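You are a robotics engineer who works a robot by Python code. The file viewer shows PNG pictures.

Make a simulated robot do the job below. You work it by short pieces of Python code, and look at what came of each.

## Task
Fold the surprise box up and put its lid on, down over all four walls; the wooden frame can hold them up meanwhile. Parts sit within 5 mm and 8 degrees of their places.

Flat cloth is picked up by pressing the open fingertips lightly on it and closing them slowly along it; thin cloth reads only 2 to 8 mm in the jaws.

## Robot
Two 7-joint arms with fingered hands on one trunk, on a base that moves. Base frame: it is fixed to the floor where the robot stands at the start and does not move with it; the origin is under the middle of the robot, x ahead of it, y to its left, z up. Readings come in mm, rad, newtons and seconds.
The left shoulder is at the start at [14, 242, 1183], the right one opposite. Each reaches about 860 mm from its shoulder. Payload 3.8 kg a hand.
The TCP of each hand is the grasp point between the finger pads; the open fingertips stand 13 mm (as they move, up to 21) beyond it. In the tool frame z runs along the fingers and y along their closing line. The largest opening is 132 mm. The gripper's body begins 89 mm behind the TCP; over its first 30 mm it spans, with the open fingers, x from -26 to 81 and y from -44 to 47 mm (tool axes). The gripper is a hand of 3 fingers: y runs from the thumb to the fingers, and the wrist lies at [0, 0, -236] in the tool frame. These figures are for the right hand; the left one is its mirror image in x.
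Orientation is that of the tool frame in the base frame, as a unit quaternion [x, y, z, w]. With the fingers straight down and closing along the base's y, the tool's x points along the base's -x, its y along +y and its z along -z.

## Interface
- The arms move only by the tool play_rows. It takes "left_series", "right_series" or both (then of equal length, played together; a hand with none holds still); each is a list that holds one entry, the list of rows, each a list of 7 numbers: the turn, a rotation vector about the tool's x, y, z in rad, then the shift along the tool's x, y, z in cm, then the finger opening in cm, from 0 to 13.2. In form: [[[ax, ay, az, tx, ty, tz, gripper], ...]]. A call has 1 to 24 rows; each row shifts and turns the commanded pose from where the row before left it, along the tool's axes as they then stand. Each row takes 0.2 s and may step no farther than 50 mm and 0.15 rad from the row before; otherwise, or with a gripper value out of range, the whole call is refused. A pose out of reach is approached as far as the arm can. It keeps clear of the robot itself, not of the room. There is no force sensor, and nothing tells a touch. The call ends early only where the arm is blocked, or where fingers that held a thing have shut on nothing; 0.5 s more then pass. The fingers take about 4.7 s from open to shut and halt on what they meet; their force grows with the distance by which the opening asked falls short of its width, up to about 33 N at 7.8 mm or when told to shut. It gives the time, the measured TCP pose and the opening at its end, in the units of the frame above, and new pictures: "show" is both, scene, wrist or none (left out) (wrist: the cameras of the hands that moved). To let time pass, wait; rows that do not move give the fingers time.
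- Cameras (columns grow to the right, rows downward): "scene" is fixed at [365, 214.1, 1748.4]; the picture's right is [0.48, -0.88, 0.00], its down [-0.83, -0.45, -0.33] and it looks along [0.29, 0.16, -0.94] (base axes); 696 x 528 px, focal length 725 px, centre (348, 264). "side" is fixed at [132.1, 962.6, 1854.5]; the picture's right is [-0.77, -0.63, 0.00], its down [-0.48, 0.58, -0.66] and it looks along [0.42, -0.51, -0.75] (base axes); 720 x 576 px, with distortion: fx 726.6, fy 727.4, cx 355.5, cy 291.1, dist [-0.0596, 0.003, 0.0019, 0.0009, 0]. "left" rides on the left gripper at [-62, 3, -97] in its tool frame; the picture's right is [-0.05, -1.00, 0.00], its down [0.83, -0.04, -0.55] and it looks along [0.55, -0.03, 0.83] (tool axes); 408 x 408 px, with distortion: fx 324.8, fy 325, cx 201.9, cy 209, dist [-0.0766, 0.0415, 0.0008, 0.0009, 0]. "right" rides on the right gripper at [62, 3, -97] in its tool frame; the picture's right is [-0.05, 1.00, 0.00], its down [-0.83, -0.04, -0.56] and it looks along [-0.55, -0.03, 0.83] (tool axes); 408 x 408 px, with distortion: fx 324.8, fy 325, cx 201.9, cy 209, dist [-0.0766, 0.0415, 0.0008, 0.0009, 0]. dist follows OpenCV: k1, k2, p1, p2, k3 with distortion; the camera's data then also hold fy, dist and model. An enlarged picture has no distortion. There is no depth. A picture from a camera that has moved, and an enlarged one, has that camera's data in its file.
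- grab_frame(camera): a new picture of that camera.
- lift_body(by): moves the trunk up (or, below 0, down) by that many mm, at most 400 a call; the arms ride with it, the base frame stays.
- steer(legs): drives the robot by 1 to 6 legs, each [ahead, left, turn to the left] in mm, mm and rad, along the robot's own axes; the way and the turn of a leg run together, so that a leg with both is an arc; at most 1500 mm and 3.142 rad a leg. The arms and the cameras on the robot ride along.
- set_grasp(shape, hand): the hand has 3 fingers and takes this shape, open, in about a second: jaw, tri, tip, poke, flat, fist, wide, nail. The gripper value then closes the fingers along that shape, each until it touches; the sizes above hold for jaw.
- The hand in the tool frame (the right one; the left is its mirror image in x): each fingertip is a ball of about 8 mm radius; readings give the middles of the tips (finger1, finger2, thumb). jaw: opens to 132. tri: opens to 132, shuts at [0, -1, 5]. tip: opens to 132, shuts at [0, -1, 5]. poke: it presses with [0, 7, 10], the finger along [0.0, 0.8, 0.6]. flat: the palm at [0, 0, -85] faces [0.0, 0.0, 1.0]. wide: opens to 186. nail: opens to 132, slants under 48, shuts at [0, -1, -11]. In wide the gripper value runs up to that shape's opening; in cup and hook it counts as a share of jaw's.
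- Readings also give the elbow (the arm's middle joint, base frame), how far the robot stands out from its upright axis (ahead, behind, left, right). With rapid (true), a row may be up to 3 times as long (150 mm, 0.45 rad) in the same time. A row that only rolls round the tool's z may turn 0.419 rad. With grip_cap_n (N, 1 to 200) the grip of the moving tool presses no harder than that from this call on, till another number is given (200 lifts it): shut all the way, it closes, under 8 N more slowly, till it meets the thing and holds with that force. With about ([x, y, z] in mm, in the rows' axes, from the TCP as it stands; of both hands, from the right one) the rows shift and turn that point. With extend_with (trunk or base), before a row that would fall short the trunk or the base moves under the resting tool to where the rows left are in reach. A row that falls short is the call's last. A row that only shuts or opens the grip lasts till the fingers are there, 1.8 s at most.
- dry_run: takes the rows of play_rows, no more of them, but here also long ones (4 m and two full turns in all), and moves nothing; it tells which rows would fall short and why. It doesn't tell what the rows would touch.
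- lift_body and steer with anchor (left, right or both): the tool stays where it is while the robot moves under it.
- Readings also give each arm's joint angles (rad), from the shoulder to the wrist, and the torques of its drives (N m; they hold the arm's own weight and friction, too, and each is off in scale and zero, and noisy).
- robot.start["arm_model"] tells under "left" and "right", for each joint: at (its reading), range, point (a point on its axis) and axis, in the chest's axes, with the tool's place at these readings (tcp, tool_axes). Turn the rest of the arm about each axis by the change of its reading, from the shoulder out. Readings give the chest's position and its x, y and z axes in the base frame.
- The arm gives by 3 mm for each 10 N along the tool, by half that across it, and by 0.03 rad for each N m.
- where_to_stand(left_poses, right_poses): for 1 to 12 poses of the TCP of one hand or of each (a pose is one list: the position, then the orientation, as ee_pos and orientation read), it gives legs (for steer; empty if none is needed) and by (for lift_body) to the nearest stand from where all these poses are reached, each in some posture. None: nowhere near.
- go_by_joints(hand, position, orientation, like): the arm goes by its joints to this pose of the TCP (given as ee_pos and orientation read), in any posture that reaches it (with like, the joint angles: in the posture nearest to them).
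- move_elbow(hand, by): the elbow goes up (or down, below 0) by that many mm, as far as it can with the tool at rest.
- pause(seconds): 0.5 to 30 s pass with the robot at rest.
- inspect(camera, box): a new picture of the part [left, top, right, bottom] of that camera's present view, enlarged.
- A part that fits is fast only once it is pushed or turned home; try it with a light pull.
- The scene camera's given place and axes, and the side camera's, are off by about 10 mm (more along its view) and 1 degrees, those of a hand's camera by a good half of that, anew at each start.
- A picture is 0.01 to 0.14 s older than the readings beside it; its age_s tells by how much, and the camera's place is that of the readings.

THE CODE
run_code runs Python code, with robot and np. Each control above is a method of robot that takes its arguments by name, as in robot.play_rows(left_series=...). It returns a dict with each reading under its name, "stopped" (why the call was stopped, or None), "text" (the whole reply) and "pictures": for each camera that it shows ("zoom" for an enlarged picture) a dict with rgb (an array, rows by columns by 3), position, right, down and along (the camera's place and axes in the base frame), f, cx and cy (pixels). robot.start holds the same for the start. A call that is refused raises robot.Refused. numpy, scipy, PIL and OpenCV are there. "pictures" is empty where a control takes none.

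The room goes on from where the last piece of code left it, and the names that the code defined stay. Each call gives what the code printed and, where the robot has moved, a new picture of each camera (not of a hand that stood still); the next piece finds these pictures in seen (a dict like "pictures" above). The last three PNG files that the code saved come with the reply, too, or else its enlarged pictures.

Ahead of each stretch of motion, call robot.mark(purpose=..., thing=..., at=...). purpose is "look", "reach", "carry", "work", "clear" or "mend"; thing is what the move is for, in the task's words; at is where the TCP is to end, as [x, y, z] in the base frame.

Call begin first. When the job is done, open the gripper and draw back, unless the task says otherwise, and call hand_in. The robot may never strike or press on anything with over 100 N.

Request:
begin()

```text
The code runs in /workdir/runs/start0.
time_s: 0.0
left_ee_pos: [348.6, 391.5, 999.1]
left_orientation: [0.001, 1.0, 0.0, 0.0]
left_grip_width: 131.8
left_shape: jaw
left_fingertips: [[-12.5, 72.9, 4.6], [11.3, 73.4, 5.3], [0.1, -75.9, 3.7]]
left_joint angles: [0.609, 1.56, -0.304, 2.059, -1.478, 1.698, -0.895]
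left_joint torques: [7.49, 10.32, 6.43, -0.37, -0.01, 0.0, 0.06]
left_elbow: [101.3, 554.7, 1195.1]
right_ee_pos: [439.4, 24.4, 1041.1]
right_orientation: [0.001, 1.0, -0.001, 0.0]
right_grip_width: 131.9
right_shape: jaw
right_fingertips: [[11.7, 73.7, 5.0], [-11.3, 74.1, 5.4], [0.2, -75.4, 3.3]]
right_joint angles: [1.705, 0.501, -1.117, 1.496, 1.625, -1.737, -0.216]
right_joint torques: [15.82, 4.42, 6.18, -2.05, -0.16, 0.23, -0.09]
right_elbow: [347.9, -256.3, 1224.5]
trunk travel left (down, up): [-482.0, 0.0]
robot x, y, heading: [3.3, -1.2, 0.003]
stands out: [482.0, 280.0, 620.0, 323.0]
chest position: [-18.3, -1.2, 1183.0]
chest axes: [[0.9927, 0.0, -0.121], [0.0, 1.0, 0.0], [0.121, 0.0, 0.9927]]
at 0 s; pictures: scene, right, left, side
```

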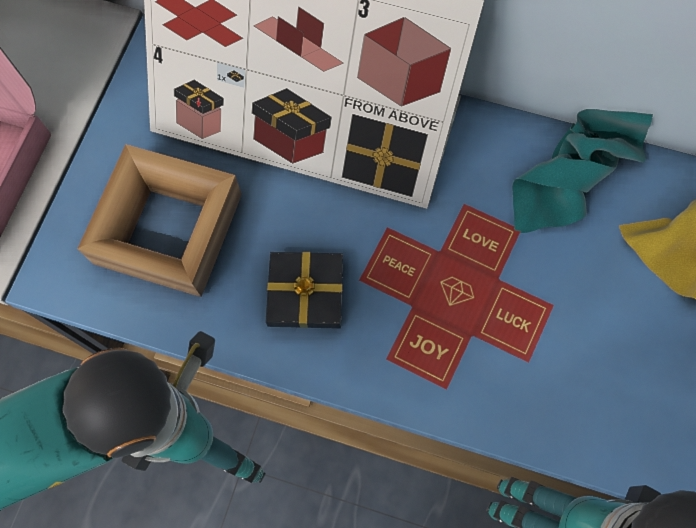

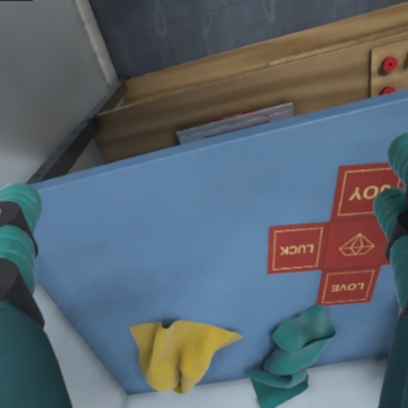

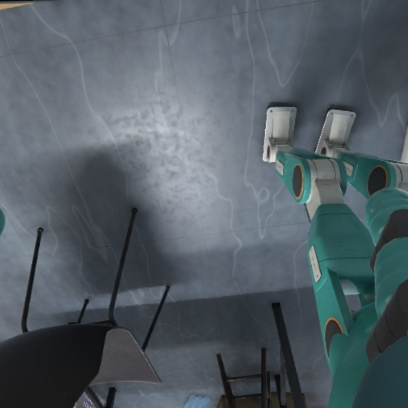

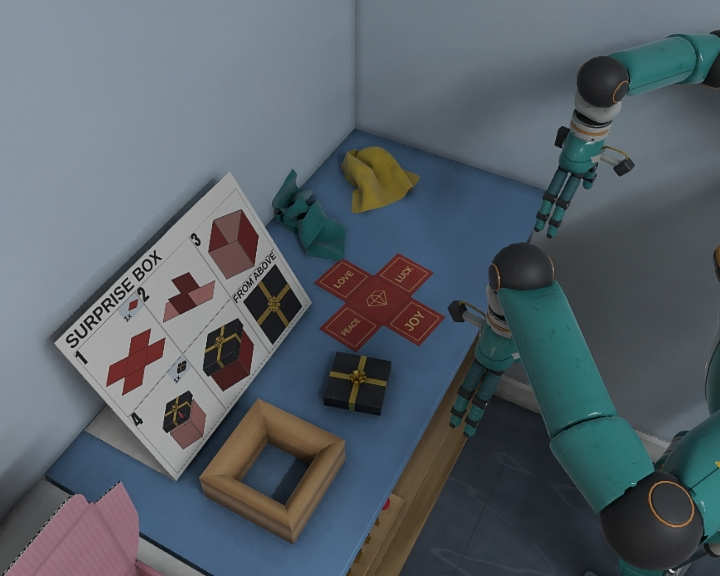

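```python
from PIL import Image
import cv2, json
print(robot.start.keys())
for k,v in robot.start['pictures'].items():
    print(k,{a:(b if a!='rgb' else b.shape) for a,b in v.items()})
print(json.dumps(robot.start['arm_model'],default=str))
Z={}
def zoom(cam,box,name=None):
    r=robot.inspect(camera=cam,box=box)
    p=r['pictures']['zoom']
    if name: 
        Z[name]=p
        Image.fromarray(p['rgb']).save(name+'.png')
    print(name,{a:(b if a!='rgb' else b.shape) for a,b in p.items()})
    return p
zoom('side',[40,160,330,490],'sheet')
zoom('scene',[60,125,260,315],'frame_scene')
zoom('side',[185,385,365,555],'frame_side');
```

```text
dict_keys(['stopped', 'text', 'time_s', 'left_ee_pos', 'left_orientation', 'left_grip_width', 'left_shape', 'left_fingertips', 'left_joint angles', 'left_joint torques', 'left_elbow', 'right_ee_pos', 'right_orientation', 'right_grip_width', 'right_shape', 'right_fingertips', 'right_joint angles', 'right_joint torques', 'right_elbow', 'trunk travel left (down, up)', 'robot x, y, heading', 'stands out', 'chest position', 'chest axes', 'pictures', 'arm_model'])
scene {'position': array([ 365. ,  214.1, 1748.4]), 'right': array([ 0.4776, -0.8786,  0.    ]), 'down': array([-0.8294, -0.4509, -0.3298]), 'along': array([ 0.2897,  0.1575, -0.9441]), 'f': 725.3, 'cx': 348.0, 'cy': 264.0, 'age_s': 0.049, 'rgb': (528, 696, 3)}
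right {'position': array([ 376.3,   27.4, 1138.3]), 'right': array([5.320e-02, 9.986e-01, 4.000e-04]), 'down': array([ 0.8313, -0.0445,  0.554 ]), 'along': array([ 0.5533, -0.0293, -0.8324]), 'f': 324.8, 'cx': 201.9, 'cy': 209.0, 'fy': 325.0, 'dist': array([-0.0766,  0.0415,  0.0008,  0.0009,  0.    ]), 'model': 'radial', 'age_s': 0.039, 'rgb': (408, 408, 3)}
left {'position': array([ 409.7,  396.4, 1094.9]), 'right': array([ 5.190e-02, -9.986e-01, -1.000e-04]), 'down': array([-0.8307, -0.0433,  0.5549]), 'along': array([-0.5542, -0.0288, -0.8319]), 'f': 324.8, 'cx': 201.9, 'cy': 209.0, 'fy': 325.0, 'dist': array([-0.0766,  0.0415,  0.0008,  0.0009,  0.    ]), 'model': 'radial', 'age_s': 0.05, 'rgb': (408, 408, 3)}
side {'position': array([ 132.1,  962.6, 1854.5]), 'right': array([-0.7734, -0.6339,  0.    ]), 'down': array([-0.4766,  0.5814, -0.6594]), 'along': array([ 0.418 , -0.5099, -0.7518]), 'f': 726.6, 'cx': 355.5, 'cy': 291.1, 'fy': 727.4, 'dist': array([-0.0596,  0.003 ,  0.0019,  0.0009,  0.    ]), 'model': 'radial', 'age_s': 0.03, 'rgb': (576, 720, 3)}
{"left": {"at": [0.60895, 1.56085, -0.30299, 2.06001, -1.47882, 1.69873, -0.89466], "range": [[-1.15192, 2.96706], [-0.40143, 2.56563], [-2.56563, 2.56563], [0.03491, 2.51327], [-2.86234, 2.86234], [-2.00713, 2.00713], [-3.00197, 3.00197]], "point": [[20.0, 173.9, 0.0], [31.7, 241.8, 3.5], [48.5, 337.0, 7.6], [115.9, 553.7, 25.2], [205.3, 517.8, 51.1], [357.6, 392.2, 95.6], [364.2, 392.2, 41.0]], "axis": [[0.0, -0.9553, -0.2955], [0.8202, -0.169, 0.5465], [-0.1745, -0.9837, -0.0424], [0.2751, -0.0074, -0.9614], [-0.7526, 0.6206, -0.2201], [0.621, 0.7801, 0.0762], [-0.1212, -0.0004, 0.9926]], "slides": [false, false, false, false, false, false, false], "tcp": [386.2, 392.3, -139.0], "tool_axes": [[-0.9926, -0.0001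, -0.1212], [-0.0002, 1.0, 0.0004], [0.1212, 0.0004, -0.9926]]}, "right": {"at": [1.70466, 0.50021, -1.11719, 1.49522, 1.6242, -1.73748, -0.21625], "range": [[-1.15192, 2.96706], [-0.40143, 2.56563], [-2.56563, 2.56563], [0.03491, 2.51327], [-2.86234, 2.86234], [-2.00713, 2.00713], [-3.00197, 3.00197]], "point": [[20.0, -173.9, 0.0], [40.2, -236.1, 22.1], [134.2, -250.7, 39.9], [356.9, -256.0, 86.6], [403.5, -170.9, 109.7], [442.3, 23.9, 148.4], [448.9, 23.9, 93.8]], "axis": [[0.0, -0.9553, 0.2955], [0.1334, -0.2929, -0.9468], [0.9713, -0.1513, 0.1837], [-0.2063, -0.1505, 0.9668], [0.1916, 0.9627, 0.1908], [0.9692, -0.2163, 0.1179], [0.1208, 0.0004, -0.9927]], "slides": [false, false, false, false, false, false, false], "tcp": [470.8, 24.0, -86.3], "tool_axes": [[-0.9927, 0.0017, -0.1208], [0.0016, 1.0, 0.0006], [0.1208, 0.0004, -0.9927]]}}
sheet {'position': array([ 132.1,  962.6, 1854.5]), 'right': array([-0.7734, -0.6339,  0.    ]), 'down': array([-0.4766,  0.5814, -0.6594]), 'along': array([ 0.418 , -0.5099, -0.7518]), 'f': 1255.9, 'cx': 648.4, 'cy': 230.2, 'age_s': 0.03, 'rgb': (579, 720, 3)}
frame_scene {'position': array([ 365. ,  214.1, 1748.4]), 'right': array([ 0.4776, -0.8786,  0.    ]), 'down': array([-0.8294, -0.4509, -0.3298]), 'along': array([ 0.2897,  0.1575, -0.9441]), 'f': 2015.7, 'cx': 870.4, 'cy': 386.3, 'age_s': 0.049, 'rgb': (528, 696, 3)}
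frame_side {'position': array([ 132.1,  962.6, 1854.5]), 'right': array([-0.7734, -0.6339,  0.    ]), 'down': array([-0.4766,  0.5814, -0.6594]), 'along': array([ 0.418 , -0.5099, -0.7518]), 'f': 2440.4, 'cx': 633.4, 'cy': -315.1, 'age_s': 0.03, 'rgb': (579, 720, 3)}
at 0 s; pictures: sheet.png, frame_scene.png, frame_side.png
```

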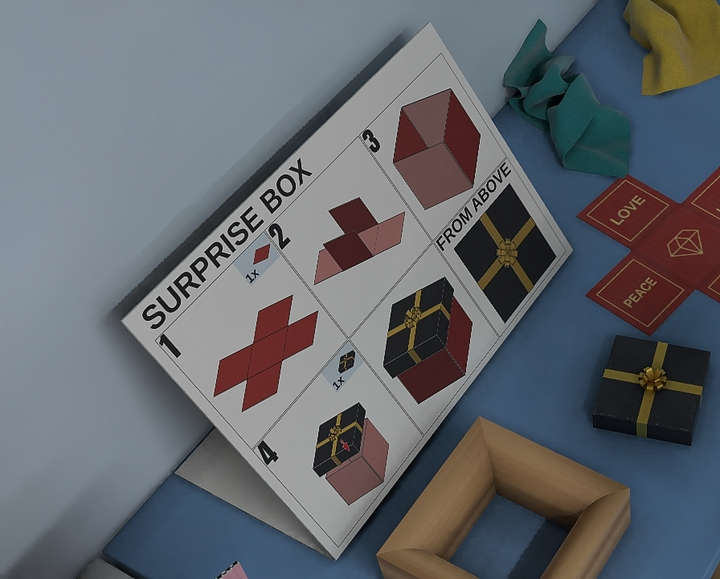

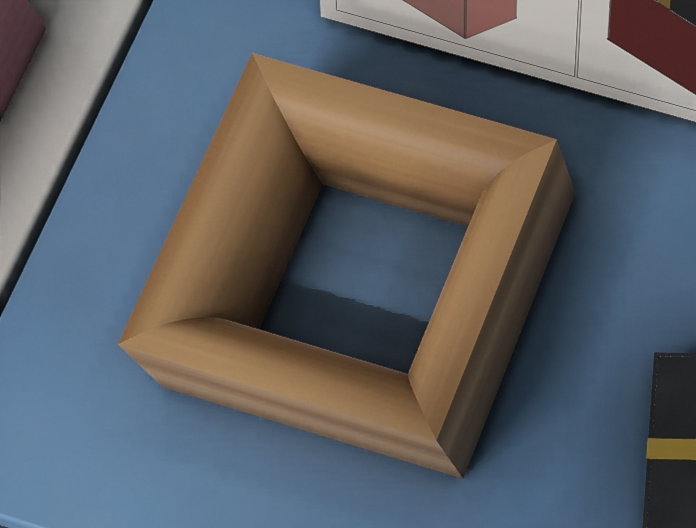

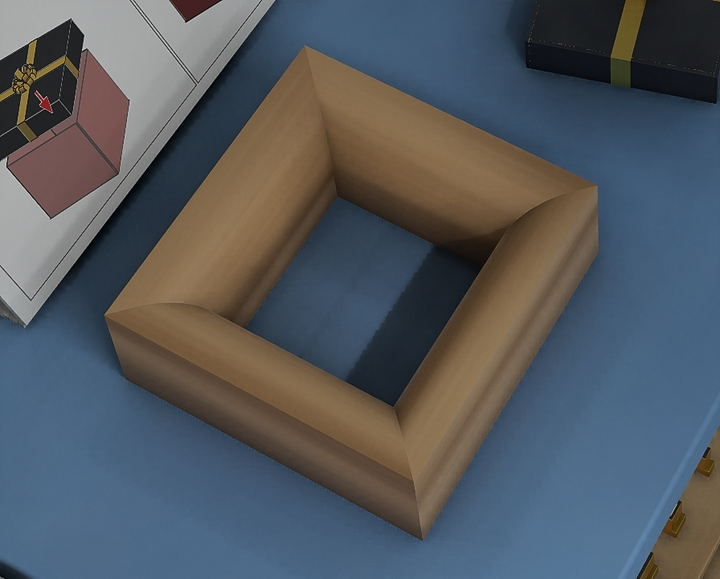

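```python
zoom('scene',[350,195,560,395],'box_scene')
zoom('side',[305,240,455,360],'box_side')
zoom('right',[255,150,408,315],'box_right');
```

```text
box_scene {'position': array([ 365. ,  214.1, 1748.4]), 'right': array([ 0.4776, -0.8786,  0.    ]), 'down': array([-0.8294, -0.4509, -0.3298]), 'along': array([ 0.2897,  0.1575, -0.9441]), 'f': 1914.9, 'cx': 65.5, 'cy': 182.2, 'age_s': 0.049, 'rgb': (528, 696, 3)}
box_side {'position': array([ 132.1,  962.6, 1854.5]), 'right': array([-0.7734, -0.6339,  0.    ]), 'down': array([-0.4766,  0.5814, -0.6594]), 'along': array([ 0.418 , -0.5099, -0.7518]), 'f': 3482.1, 'cx': 242.3, 'cy': 246.8, 'age_s': 0.03, 'rgb': (579, 720, 3)}
box_right {'position': array([ 376.3,   27.4, 1138.3]), 'right': array([5.320e-02, 9.986e-01, 4.000e-04]), 'down': array([ 0.8313, -0.0445,  0.554 ]), 'along': array([ 0.5533, -0.0293, -0.8324]), 'f': 782.1, 'cx': -114.4, 'cy': 146.0, 'age_s': 0.039, 'rgb': (408, 408, 3)}
at 0 s; pictures: box_scene.png, box_side.png, box_right.png
```

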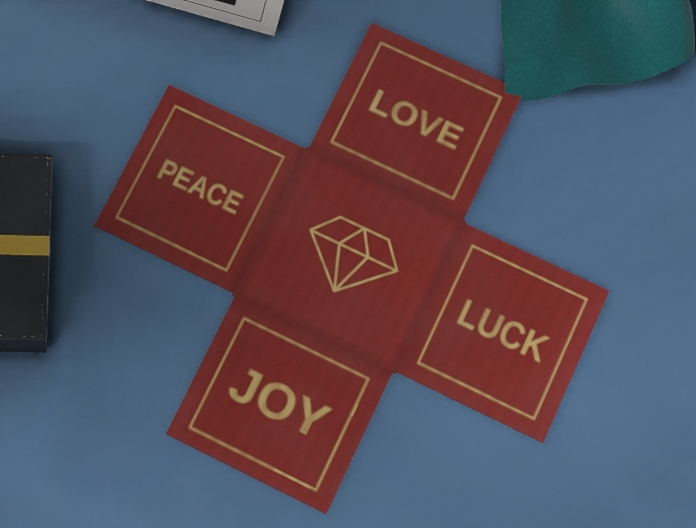

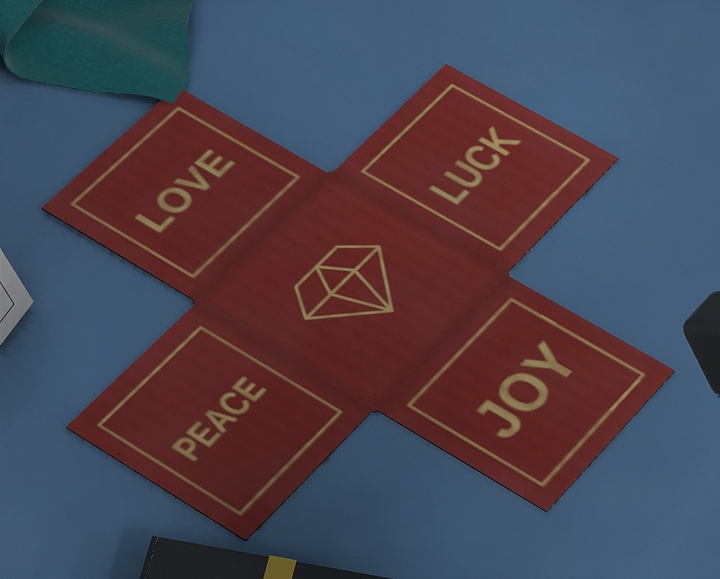

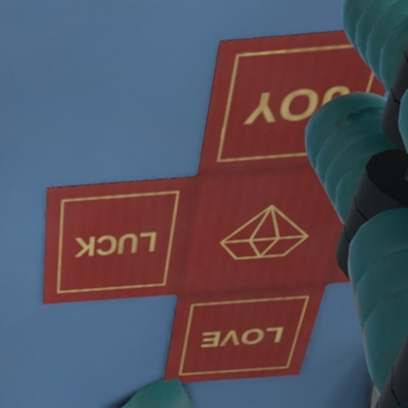

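```python
zoom('scene',[250,240,360,340],'lid_scene')
zoom('side',[305,340,410,425],'lid_side')
zoom('scene',[140,0,480,215],'sheet_scene');
```

```text
lid_scene {'position': array([ 365. ,  214.1, 1748.4]), 'right': array([ 0.4776, -0.8786,  0.    ]), 'down': array([-0.8294, -0.4509, -0.3298]), 'along': array([ 0.2897,  0.1575, -0.9441]), 'f': 3829.8, 'cx': 575.0, 'cy': 126.7, 'age_s': 0.049, 'rgb': (528, 696, 3)}
lid_side {'position': array([ 132.1,  962.6, 1854.5]), 'right': array([-0.7734, -0.6339,  0.    ]), 'down': array([-0.4766,  0.5814, -0.6594]), 'along': array([ 0.418 , -0.5099, -0.7518]), 'f': 4940.8, 'cx': 346.5, 'cy': -332.1, 'age_s': 0.03, 'rgb': (579, 720, 3)}
sheet_scene {'position': array([ 365. ,  214.1, 1748.4]), 'right': array([ 0.4776, -0.8786,  0.    ]), 'down': array([-0.8294, -0.4509, -0.3298]), 'along': array([ 0.2897,  0.1575, -0.9441]), 'f': 1484.8, 'cx': 425.8, 'cy': 540.4, 'age_s': 0.049, 'rgb': (528, 696, 3)}
at 0 s; pictures: lid_scene.png, lid_side.png, sheet_scene.png
```

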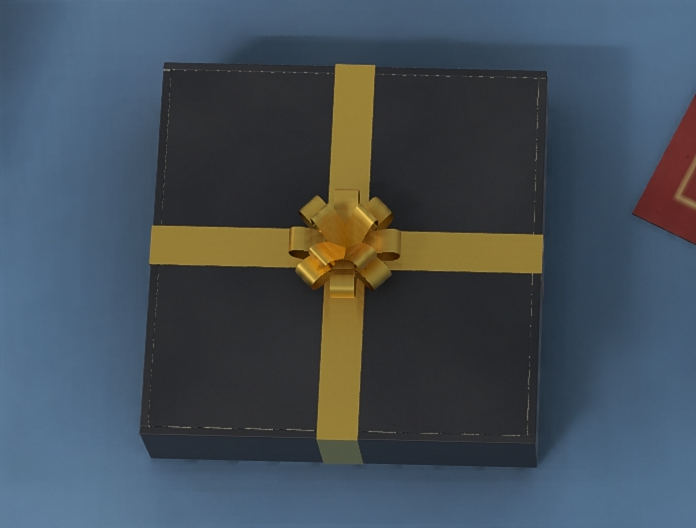

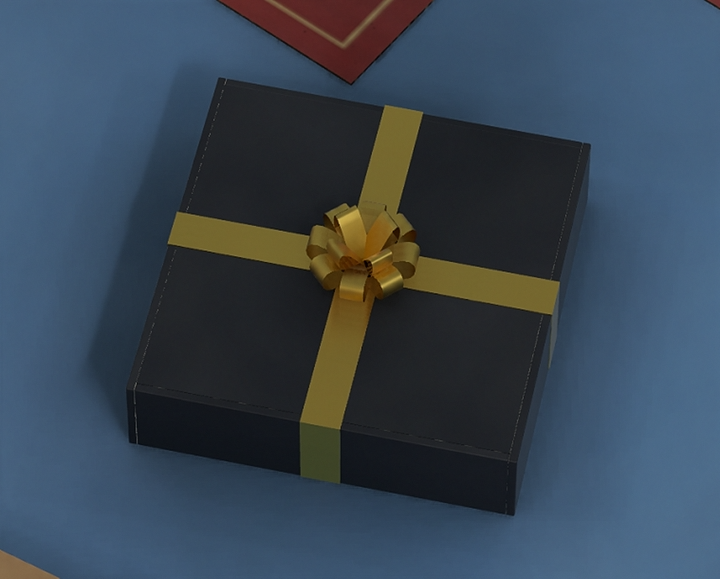

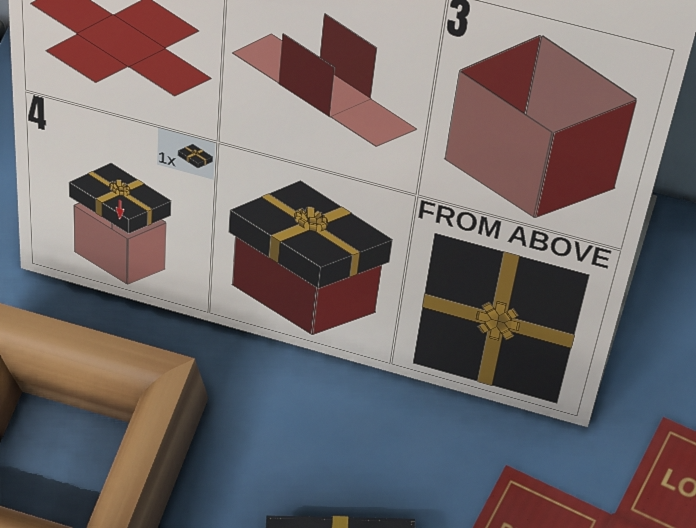

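```python
from scipy.spatial.transform import Rotation as Rot
from scipy.optimize import least_squares
np.set_printoptions(precision=2,suppress=True,linewidth=160)
def camR(p): 
    M=np.stack([p['right'],p['down'],p['along']],1)
    U,_,Vt=np.linalg.svd(M); return U@Vt
def ray(p,uv):
    u,v=uv
    if 'dist' in p:
        K=np.array([[p['f'],0,p['cx']],[0,p.get('fy',p['f']),p['cy']],[0,0,1]])
        x,y=cv2.undistortPoints(np.array([[[u,v]]],float),K,np.array(p['dist']))[0,0]
    else:
        x,y=(u-p['cx'])/p['f'],(v-p['cy'])/p['f']
    d=camR(p)@np.array([x,y,1]); return np.array(p['position'],float),d/np.linalg.norm(d)
def tri(obs):
    A=np.zeros((3,3));b=np.zeros(3);rs=[]
    for p,uv in obs:
        o,d=ray(p,uv);M=np.eye(3)-np.outer(d,d);A+=M;b+=M@o;rs.append((o,M))
    X=np.linalg.solve(A,b)
    return X,np.array([np.linalg.norm(M@(X-o)) for o,M in rs])
def onz(p,uv,z):
    o,d=ray(p,uv);return o+d*(z-o[2])/d[2]
OBS={
'love_p':{'box_scene':(373,23),'box_side':(42,209),'box_right':(299,374)},
'peace_l':{'box_scene':(169,85),'box_side':(67,427)},
'peace_j':{'box_scene':(95,226),'box_side':(246,540)},
'joy_p':{'box_scene':(166,434),'box_side':(546,512)},
'joy_k':{'box_scene':(326,514),'box_side':(674,371),'box_right':(220,41)},
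'luck_j':{'box_scene':(543,442),'box_side':(618,157),'box_right':(47,187)},
'luck_l':{'box_scene':(608,291),'box_side':(446,65),'box_right':(43,303)},
'i_lp':{'box_scene':(308,148),'box_side':(195,301),'box_right':(326,284)},
'i_pj':{'box_scene':(233,294),'box_side':(376,410)},
'i_jk':{'box_scene':(394,373),'box_side':(509,274),'box_right':(198,175)},
'i_kl':{'box_scene':(465,222),'box_side':(332,172),'box_right':(177,295)},
'f1':{'frame_scene':(253,53),'frame_side':(105,315)},
'f2':{'frame_scene':(556,139),'frame_side':(305,45)},
'f3':{'frame_scene':(438,441),'frame_side':(598,186)},
'f4':{'frame_scene':(119,345),'frame_side':(414,481)},
'f3b':{'frame_scene':(463,478),'frame_side':(598,253)},
'f4b':{'frame_scene':(161,386),'frame_side':(422,541)},
'l1':{'lid_scene':(164,62),'lid_side':(127,389)},
'l2':{'lid_scene':(547,71),'lid_side':(219,77)},
'l3':{'lid_scene':(538,443),'lid_side':(591,143)},
'l4':{'lid_scene':(140,433),'lid_side':(517,461)},
'l4b':{'lid_scene':(151,458),'lid_side':(514,516)},
}
P0={}
for k,o in OBS.items():
    X,e=tri([(Z[n],uv) for n,uv in o.items()]);P0[k]=X
    print(k,X,e)
def dd(a,b,P=P0): print(a,b,round(np.linalg.norm(P[a]-P[b]),1),round(np.degrees(np.arctan2(*(P[b]-P[a])[[1,0]])),1))
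for a,b in [('f1','f2'),('f2','f3'),('f3','f4'),('f4','f1'),('l1','l2'),('l2','l3'),('l3','l4'),('l4','l1'),('i_lp','i_pj'),('i_pj','i_jk'),('peace_l','peace_j'),('joy_p','joy_k'),('luck_j','luck_l'),('peace_l','luck_l'),('love_p','joy_p')]: dd(a,b)
```

```text
love_p [808.59 274.95 790.12] [11.48  6.8   6.37]
peace_l [730.44 350.82 781.23] [7.22 7.22]
peace_j [641.27 348.34 779.69] [6.74 6.74]
joy_p [560.86 263.65 777.36] [6.52 6.52]
joy_k [558.59 179.55 787.54] [9.53 6.13 4.79]
luck_j [643.78  99.17 787.28] [9.71 7.19 4.85]
luck_l [732.19 101.95 788.31] [9.88 7.97 4.62]
i_lp [727.66 273.21 789.22] [10.52  6.09  5.76]
i_pj [642.18 266.93 780.11] [7.26 7.26]
i_jk [639.14 181.12 789.34] [10.17  6.73  5.18]
i_kl [729.63 183.09 790.07] [10.6   7.28  5.3 ]
f1 [643.8  719.88 846.38] [5.61 5.61]
f2 [674.85 560.87 847.08] [6.13 6.13]
f3 [515.63 528.95 843.83] [5.87 5.87]
f4 [484.06 688.58 844.94] [5.12 5.12]
f3b [516.06 529.8  779.97] [6.04 6.04]
f4b [484.28 689.79 782.33] [5.49 5.49]
l1 [612.03 472.51 806.32] [6.37 6.37]
l2 [657.67 383.38 805.49] [6.64 6.64]
l3 [569.23 337.55 803.73] [6.48 6.48]
l4 [523.32 427.2  805.73] [6.09 6.09]
l4b [523.44 427.18 779.83] [6.09 6.09]
f1 f2 162.0 -78.9
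f2 f3 162.4 -168.7
f3 f4 162.7 101.2
f4 f1 162.8 11.1
l1 l2 100.1 -62.9
l2 l3 99.6 -152.6
l3 l4 100.7 117.1
l4 l1 99.6 27.1
i_lp i_pj 86.2 -175.8
i_pj i_jk 86.4 -92.0
peace_l peace_j 89.2 -178.4
joy_p joy_k 84.7 -91.5
luck_j luck_l 88.5 1.8
peace_l luck_l 249.0 -89.6
love_p joy_p 248.3 -177.4
at 0 s; pictures: none, as the robot has not moved
```

```python
zoom('scene',[470,455,560,528],'rf_scene')
zoom('side',[520,190,590,250],'rf_side')
zoom('side',[435,390,505,450],'lf_side');
```

```text
rf_scene {'position': array([ 365. ,  214.1, 1748.4]), 'right': array([ 0.48, -0.88,  0.  ]), 'down': array([-0.83, -0.45, -0.33]), 'along': array([ 0.29,  0.16, -0.94]), 'f': 5246.3, 'cx': -859.9, 'cy': -1381.5, 'age_s': 0.049, 'rgb': (528, 696, 3)}
rf_side {'position': array([ 132.1,  962.6, 1854.5]), 'right': array([-0.77, -0.63,  0.  ]), 'down': array([-0.48,  0.58, -0.66]), 'along': array([ 0.42, -0.51, -0.75]), 'f': 6933.5, 'cx': -1554.0, 'cy': 972.5, 'age_s': 0.03, 'rgb': (579, 720, 3)}
lf_side {'position': array([ 132.1,  962.6, 1854.5]), 'right': array([-0.77, -0.63,  0.  ]), 'down': array([-0.48,  0.58, -0.66]), 'along': array([ 0.42, -0.51, -0.75]), 'f': 6952.7, 'cx': -738.7, 'cy': -945.7, 'age_s': 0.03, 'rgb': (579, 720, 3)}
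at 0 s; pictures: rf_scene.png, rf_side.png, lf_side.png
```

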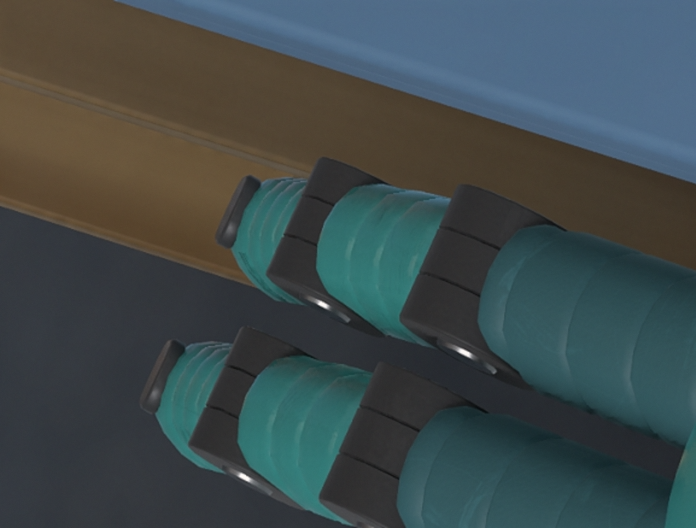

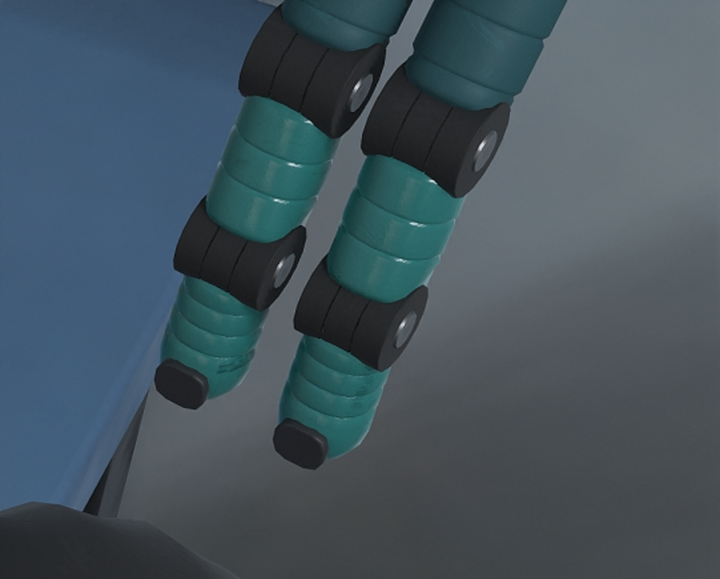

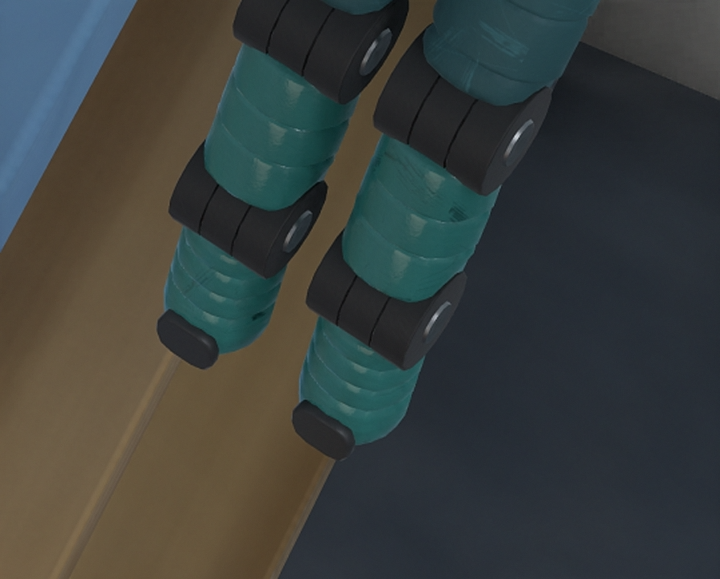

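```python
zoom('scene',[200,435,290,505],'lf_scene')
zoom('scene',[480,195,560,255],'cloth_scene')
zoom('side',[500,40,680,260],'rh_side');
```

```text
lf_scene {'position': array([ 365. ,  214.1, 1748.4]), 'right': array([ 0.48, -0.88,  0.  ]), 'down': array([-0.83, -0.45, -0.33]), 'along': array([ 0.29,  0.16, -0.94]), 'f': 5471.1, 'cx': 1124.9, 'cy': -1289.8, 'age_s': 0.049, 'rgb': (528, 696, 3)}
cloth_scene {'position': array([ 365. ,  214.1, 1748.4]), 'right': array([ 0.48, -0.88,  0.  ]), 'down': array([-0.83, -0.45, -0.33]), 'along': array([ 0.29,  0.16, -0.94]), 'f': 6310.4, 'cx': -1148.4, 'cy': 603.3, 'age_s': 0.049, 'rgb': (528, 696, 3)}
rh_side {'position': array([ 132.1,  962.6, 1854.5]), 'right': array([-0.77, -0.63,  0.  ]), 'down': array([-0.48,  0.58, -0.66]), 'along': array([ 0.42, -0.51, -0.75]), 'f': 1866.1, 'cx': -243.7, 'cy': 658.5, 'age_s': 0.03, 'rgb': (579, 720, 3)}
at 0 s; pictures: lf_scene.png, cloth_scene.png, rh_side.png
```

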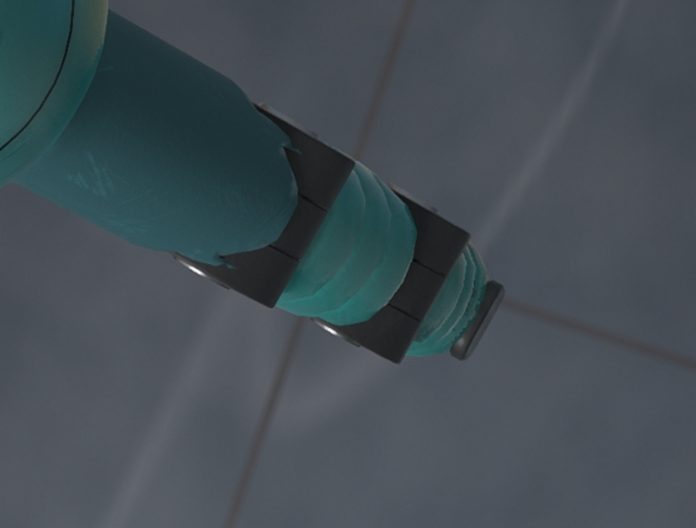

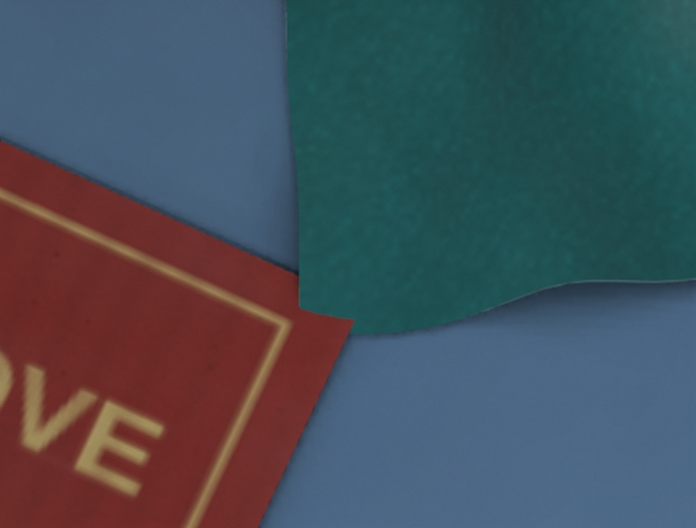

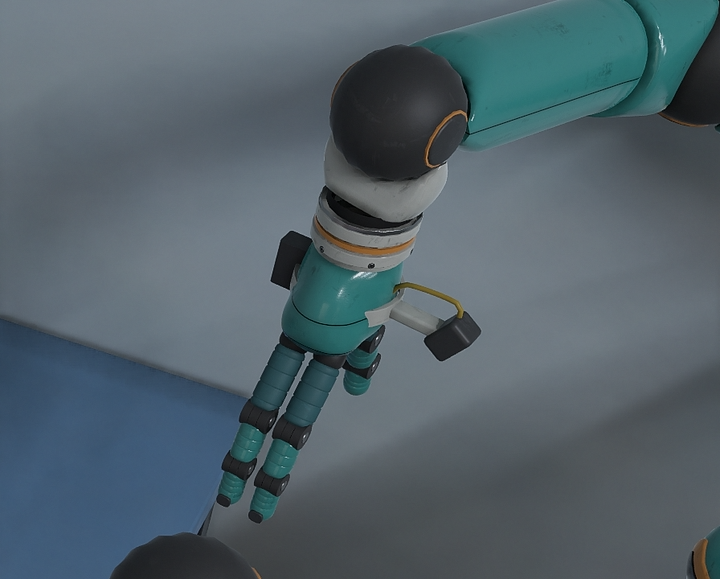

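```python
S0=robot.start
def pose(r,h): return np.array(r[h+'_ee_pos'],float),Rot.from_quat(r[h+'_orientation']).as_matrix()
def corr(p,e):
    q=dict(p);R=camR(p);R2=R@Rot.from_rotvec(e[3:6]).as_matrix()
    q['position']=np.array(p['position'])+R@e[:3];q['right'],q['down'],q['along']=R2.T
    return q
def proj(p,X):
    X=np.atleast_2d(X);c=(X-np.array(p['position']))@camR(p)
    x,y=c[:,0]/c[:,2],c[:,1]/c[:,2]
    if 'dist' in p:
        k1,k2,p1,p2,k3=p['dist'];r2=x*x+y*y;f=1+k1*r2+k2*r2*r2+k3*r2**3
        x,y=x*f+2*p1*x*y+p2*(r2+2*x*x),y*f+p1*(r2+2*y*y)+2*p2*x*y
    return np.stack([p['f']*x+p['cx'],p.get('fy',p['f'])*y+p['cy']],1)
def Rz(a): c,s=np.cos(a),np.sin(a);return np.array([[c,-s,0],[s,c,0],[0,0,1]])
def model(v):
    P={}
    zt=v['zt'][0]
    bx,by,ba,L1,L2,w1,w2=v['box']
    B=lambda x,y:np.array([bx,by,zt+1.5])+Rz(ba)@np.array([x,y,0])
    P.update(love_p=B(L1,w1),joy_p=B(-L1,w1),joy_k=B(-L1,-w1),peace_l=B(w2,L2),peace_j=B(-w2,L2),luck_j=B(-w2,-L2),luck_l=B(w2,-L2))
    fx,fy,fa,fw,fh=v['frame']
    F=lambda x,y,z:np.array([fx,fy,zt])+Rz(fa)@np.array([x,y,z])
    P.update(f1=F(fw,fw,fh),f2=F(fw,-fw,fh),f3=F(-fw,-fw,fh),f4=F(-fw,fw,fh),f3b=F(-fw,-fw,0),f4b=F(-fw,fw,0))
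    fi=v['fi'][0]
    P.update(f1i=F(fi,fi,0),f2i=F(fi,-fi,0))
    lx,ly,la,lw,lh=v['lid']
    Lf=lambda x,y,z:np.array([lx,ly,zt])+Rz(la)@np.array([x,y,z])
    P.update(l1=Lf(lw,lw,lh),l2=Lf(lw,-lw,lh),l3=Lf(-lw,-lw,lh),l4=Lf(-lw,lw,lh),l4b=Lf(-lw,lw,0),l3b=Lf(-lw,-lw,0),l1b=Lf(lw,lw,0))
    ny,nz=v['nail']
    for h in('left','right'):
        p,R=pose(S0,h)
        for i,t in enumerate([[11.7,73.7,5],[-11.7,73.7,5],[0,-75.5,3.6]]):
            P[h[0]+'n%d'%i]=p+R@(np.array(t)+[0,ny*np.sign(t[1]),nz])
    return P
OBS.update({'f1i':{'frame_scene':(322,184)},'f2i':{'frame_side':(338,195)},'l3b':{'lid_scene':(536,467)},'l1b':{'lid_side':(130,443)},
 'rn1':{'rf_scene':(238,212),'rf_side':(181,384)},'rn0':{'rf_scene':(162,377),'rf_side':(300,444)},
 'ln1':{'lf_side':(187,339)},'ln0':{'lf_side':(323,430)},'ln2':{'lf_scene':(478,321)}})
def solve(v0,resf,**kw):
    keys=list(v0);sz=[len(v0[k]) for k in keys];ix=np.cumsum([0]+sz)
    un=lambda x:{k:x[ix[i]:ix[i+1]] for i,k in enumerate(keys)}
    s=least_squares(lambda x:resf(un(x)),np.concatenate([np.array(v0[k],float) for k in keys]),x_scale='jac',**kw)
    C=np.linalg.pinv(s.jac.T@s.jac)
    return un(s.x),un(np.sqrt(np.diag(C))),s
def res0(v,verbose=False):
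    P=model(v);r=[]
    for k,o in OBS.items():
        if k not in P: continue
        for n,uv in o.items():
            cam=n.split('_')[-1]
            e=proj(corr(Z[n],v[cam]),P[k])[0]-uv
            sg=5 if k[1]=='n' else 1
            r+=list(e/sg)
            if verbose: print(k,n,e)
    for c,s in(('scene',1),('side',1),('right',.6)):
        r+=list(v[c]/(s*np.array([7,7,12,.012,.012,.012])))
    r+=list((v['nail']-[7,5])/3)
    return np.array(r)
v0=dict(scene=np.zeros(6),side=np.zeros(6),right=np.zeros(6),zt=[780],box=[685,225,.03,124,124,42,44],frame=[580,625,.19,81,63],fi=[46],lid=[590,405,.47,50,26],nail=[7,5])
V,SD,s=solve(v0,res0)
np.set_printoptions(precision=3)
for k in V: print(k,V[k],SD[k])
res0(V,True);print(s.cost)
sc=corr(S0['pictures']['scene'],V['scene']);sd=corr(S0['pictures']['side'],V['side'])
zt=V['zt'][0]
print('edge',onz(sc,(5,301),zt),onz(corr(Z['rf_scene'],V['scene']),(120,0),zt),onz(corr(Z['rf_scene'],V['scene']),(695,180),zt),onz(sd,(356,129),zt),onz(sd,(46,477),zt))
print('sheet',onz(sc,(150,131),zt),onz(sc,(428,208),zt))
lp=S0['pictures']['left']
for uv in[(134,210),(40,230),(168,287),(87,300),(283,108),(342,110),(275,160),(275,305)]: print(uv,onz(lp,uv,0))
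```

```text
scene [-2.053  4.232  6.622 -0.006 -0.005 -0.001] [1.905 2.393 2.884 0.003 0.003 0.002]
side [ 3.305  3.143  8.155  0.008 -0.001 -0.006] [2.133 2.594 3.161 0.002 0.002 0.002]
right [-0.697  1.304 -0.861 -0.002 -0.001  0.007] [2.01  2.265 2.818 0.004 0.004 0.003]
zt [797.005] [2.877]
box [677.407 226.162   0.028 124.797 124.642  43.733  43.725] [0.991 0.915 0.002 0.368 0.312 0.219 0.196]
frame [570.047 619.796   0.198  79.836  61.281] [0.945 1.022 0.002 0.208 0.558]
fi [46.121] [0.355]
lid [580.858 404.597   0.475  48.846  24.896] [0.778 0.769 0.002 0.117 0.343]
nail [7.384 4.089] [0.497 2.557]
love_p box_scene [-1.613  0.103]
love_p box_side [-0.055 -0.449]
love_p box_right [-0.139  0.428]
peace_l box_scene [-0.145 -0.123]
peace_l box_side [-0.123 -0.239]
peace_j box_scene [-0.65  -0.777]
peace_j box_side [-0.307 -0.638]
joy_p box_scene [ 0.024 -0.041]
joy_p box_side [ 0.743 -1.274]
joy_k box_scene [0.148 0.031]
joy_k box_side [ 0.414 -0.445]
joy_k box_right [ 0.089 -0.075]
luck_j box_scene [-0.405  0.501]
luck_j box_side [-0.151  1.28 ]
luck_j box_right [-0.065  0.276]
luck_l box_scene [0.466 0.137]
luck_l box_side [-0.095 -0.064]
luck_l box_right [ 0.066 -0.564]
f1 frame_scene [-0.777 -0.376]
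f1 frame_side [-0.063  0.268]
f2 frame_scene [1.268 0.733]
f2 frame_side [0.444 0.932]
f3 frame_scene [-1.042 -0.133]
f3 frame_side [-0.597  0.036]
f4 frame_scene [-0.975 -0.948]
f4 frame_side [-0.215  0.34 ]
f3b frame_scene [0.101 0.387]
f3b frame_side [ 0.445 -1.2  ]
f4b frame_scene [1.246 0.584]
f4b frame_side [ 0.763 -0.759]
l1 lid_scene [ 0.366 -0.15 ]
l1 lid_side [-0.124 -1.011]
l2 lid_scene [-0.062 -0.679]
l2 lid_side [ 0.056 -0.044]
l3 lid_scene [-1.983 -0.016]
l3 lid_side [-0.418  0.461]
l4 lid_scene [0.655 0.744]
l4 lid_side [0.002 0.582]
l4b lid_scene [0.667 0.178]
l4b lid_side [0.11  0.616]
f1i frame_scene [ 0.292 -0.672]
f2i frame_side [-0.451  0.591]
l3b lid_scene [1.427 0.224]
l1b lid_side [-0.103  0.517]
rn1 rf_scene [ 1.337 -2.454]
rn1 rf_side [-0.488  1.374]
rn0 rf_scene [ 0.122 -0.135]
rn0 rf_side [1.67  2.746]
ln1 lf_side [-1.166 -2.408]
ln0 lf_side [ 0.419 -0.495]
ln2 lf_scene [-1.48   2.623]
19.786067897742797
edge [375.332 756.855 797.005] [502.546 102.062 797.005] [522.755   2.345 797.005] [1060.832 -169.827  797.005] [852.494 856.485 797.005]
sheet [686.265 728.875 797.005] [771.551 315.035 797.005]
(134, 210) [-338.939  634.702    0.   ]
(40, 230) [-464.446 1051.01     0.   ]
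(168, 287) [-782.285  499.314    0.   ]
(87, 300) [-903.491  912.101    0.   ]
(283, 108) [105.287 105.672   0.   ]
(342, 110) [111.651 -98.45    0.   ]
(275, 160) [-88.085  99.881   0.   ]
(275, 305) [-887.881  -44.373    0.   ]
at 0 s; pictures: none, as the robot has not moved
```

```python
zoom('right',[150,0,408,200],'edge_right')
zoom('side',[330,330,560,576],'edge_side')
zoom('scene',[180,340,480,528],'edge_scene');
```

```text
edge_right {'position': array([ 376.3,   27.4, 1138.3]), 'right': array([0.053, 0.999, 0.   ]), 'down': array([ 0.831, -0.044,  0.554]), 'along': array([ 0.553, -0.029, -0.832]), 'f': 496.5, 'cx': 81.7, 'cy': 331.5, 'age_s': 0.039, 'rgb': (408, 408, 3)}
edge_side {'position': array([ 132.1,  962.6, 1854.5]), 'right': array([-0.773, -0.634,  0.   ]), 'down': array([-0.477,  0.581, -0.659]), 'along': array([ 0.418, -0.51 , -0.752]), 'f': 1689.6, 'cx': 149.4, 'cy': -90.4, 'age_s': 0.03, 'rgb': (579, 720, 3)}
edge_scene {'position': array([ 365. ,  214.1, 1748.4]), 'right': array([ 0.478, -0.879,  0.   ]), 'down': array([-0.829, -0.451, -0.33 ]), 'along': array([ 0.29 ,  0.158, -0.944]), 'f': 1682.8, 'cx': 389.8, 'cy': -84.5, 'age_s': 0.049, 'rgb': (528, 696, 3)}
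at 0 s; pictures: edge_right.png, edge_side.png, edge_scene.png
```

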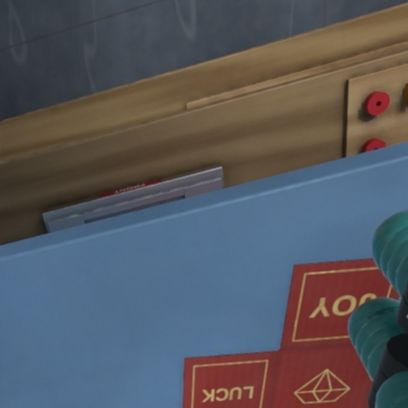

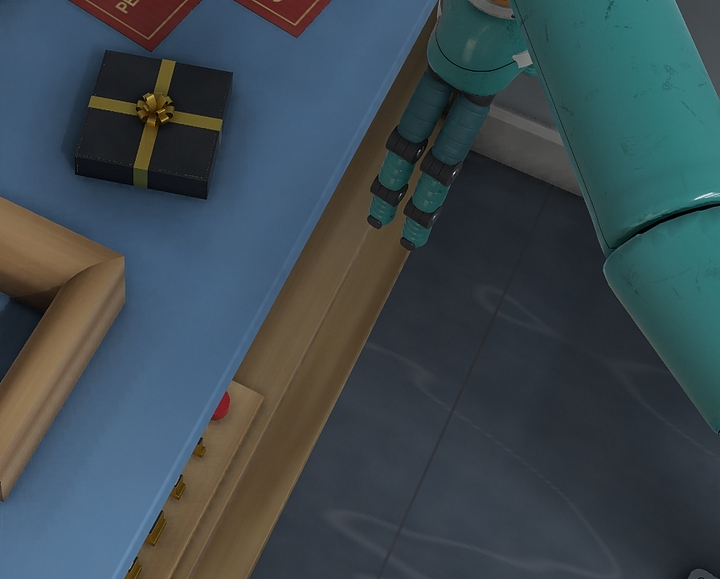

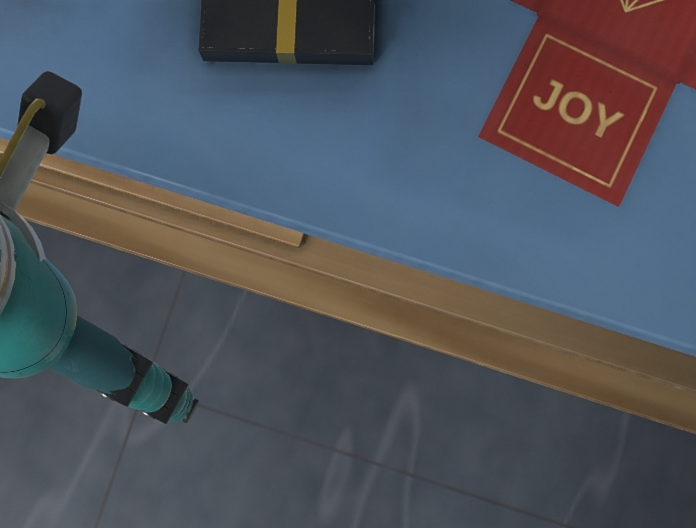

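```python
C=lambda n:corr(Z[n],V[n.split('_')[-1]])
p,R=pose(S0,'right')
for nm,a,b in[('PIP2',(467,355),(361,92)),('DIP2',(328,307),(284,269)),('DIP1',(248,478),(405,330))]:
    X,e=tri([(C('rf_scene'),a),(C('rf_side'),b)]);print(nm,R.T@(X-p),e)
def ontool(pic,uv,p,R,ax,val):
    o,d=ray(pic,uv);o=R.T@(o-p);d=R.T@d;return o+d*(val-o[ax])/d[ax]
print('MCP1',ontool(C('rh_side'),(329,356),p,R,0,12),'MCP2',ontool(C('rh_side'),(293,340),p,R,0,-12))
TA=0.193;RT=Rz(TA)
T=lambda u,v,z:RT@np.array([u,v,z],float)
Ti=lambda X:RT.T@np.array(X,float)
AM=S0['arm_model']
def fk(h,q,cp,cR):
    m=AM[h];Rr=np.eye(3);t=np.zeros(3);pts=[]
    for i in range(7):
        a=np.array(m['axis'][i]);a/=np.linalg.norm(a);pt=np.array(m['point'][i])
        pts.append(cp+cR@(Rr@pt+t))
        Ri=Rot.from_rotvec(a*(q[i]-m['at'][i])).as_matrix()
        t=t+Rr@(pt-Ri@pt);Rr=Rr@Ri
    return cp+cR@(Rr@np.array(m['tcp'])+t),cR@Rr@np.array(m['tool_axes']).T,np.array(pts)
cp0=np.array(S0['chest position']);cR0=np.array(S0['chest axes']).T
for h in('left','right'):
    a=fk(h,S0[h+'_joint angles'],cp0,cR0);print(a[0],a[2])
def down(yaw): return Rz(yaw)@np.diag([-1.,1,-1])
def horiz(yaw): return Rz(yaw)@np.array([[0,0,1.],[1,0,0],[0,1,0]])
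def PQ(p,R): return list(map(float,p))+list(map(float,Rot.from_matrix(R).as_quat()))
LP=[PQ(T(708,92,811),down(0.028)),PQ(T(592,70,811),down(TA)),PQ(T(678,499,811),down(TA)),PQ(T(678,499,950),down(TA)),PQ(T(648,286,815),down(.475))]
RP=[PQ(T(488,70,798),horiz(TA+.6)),PQ(T(430,30,798),horiz(TA+.6)),PQ(T(574,499,860),horiz(TA+.6)),PQ(T(560,300,900),horiz(TA+.6))]
print(robot.where_to_stand(left_poses=LP,right_poses=RP)['text'])
```

```text
PIP2 [ -2.564  59.208 -47.217] [0.038 0.038]
DIP2 [ -3.403  70.206 -14.933] [0.039 0.039]
DIP1 [ 19.6    70.459 -14.935] [0.065 0.065]
MCP1 [ 12.     33.929 -90.259] MCP2 [-12.     34.52  -90.437]
[348.291 390.83  997.858] [[   1.554  172.7   1180.58 ]
 [  13.593  240.6   1182.639]
 [  30.804  335.795 1184.603]
 [  99.932  552.474 1193.721]
 [ 191.852  516.643 1208.54 ]
 [ 348.532  391.16  1234.206]
 [ 348.42   391.059 1179.206]]
[ 438.53    22.779 1040.66 ] [[   1.554 -175.1   1180.58 ]
 [  24.281 -237.298 1200.081]
 [ 119.735 -251.961 1206.43 ]
 [ 346.445 -257.411 1225.974]
 [ 395.477 -172.307 1243.313]
 [ 438.629   22.493 1277.095]
 [ 438.576   22.537 1222.095]]
legs: [[0.0, 375.0, 0.0], [0.0, 0.0, -0.524]]
by: -200.0
at 0 s; pictures: scene, side
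```

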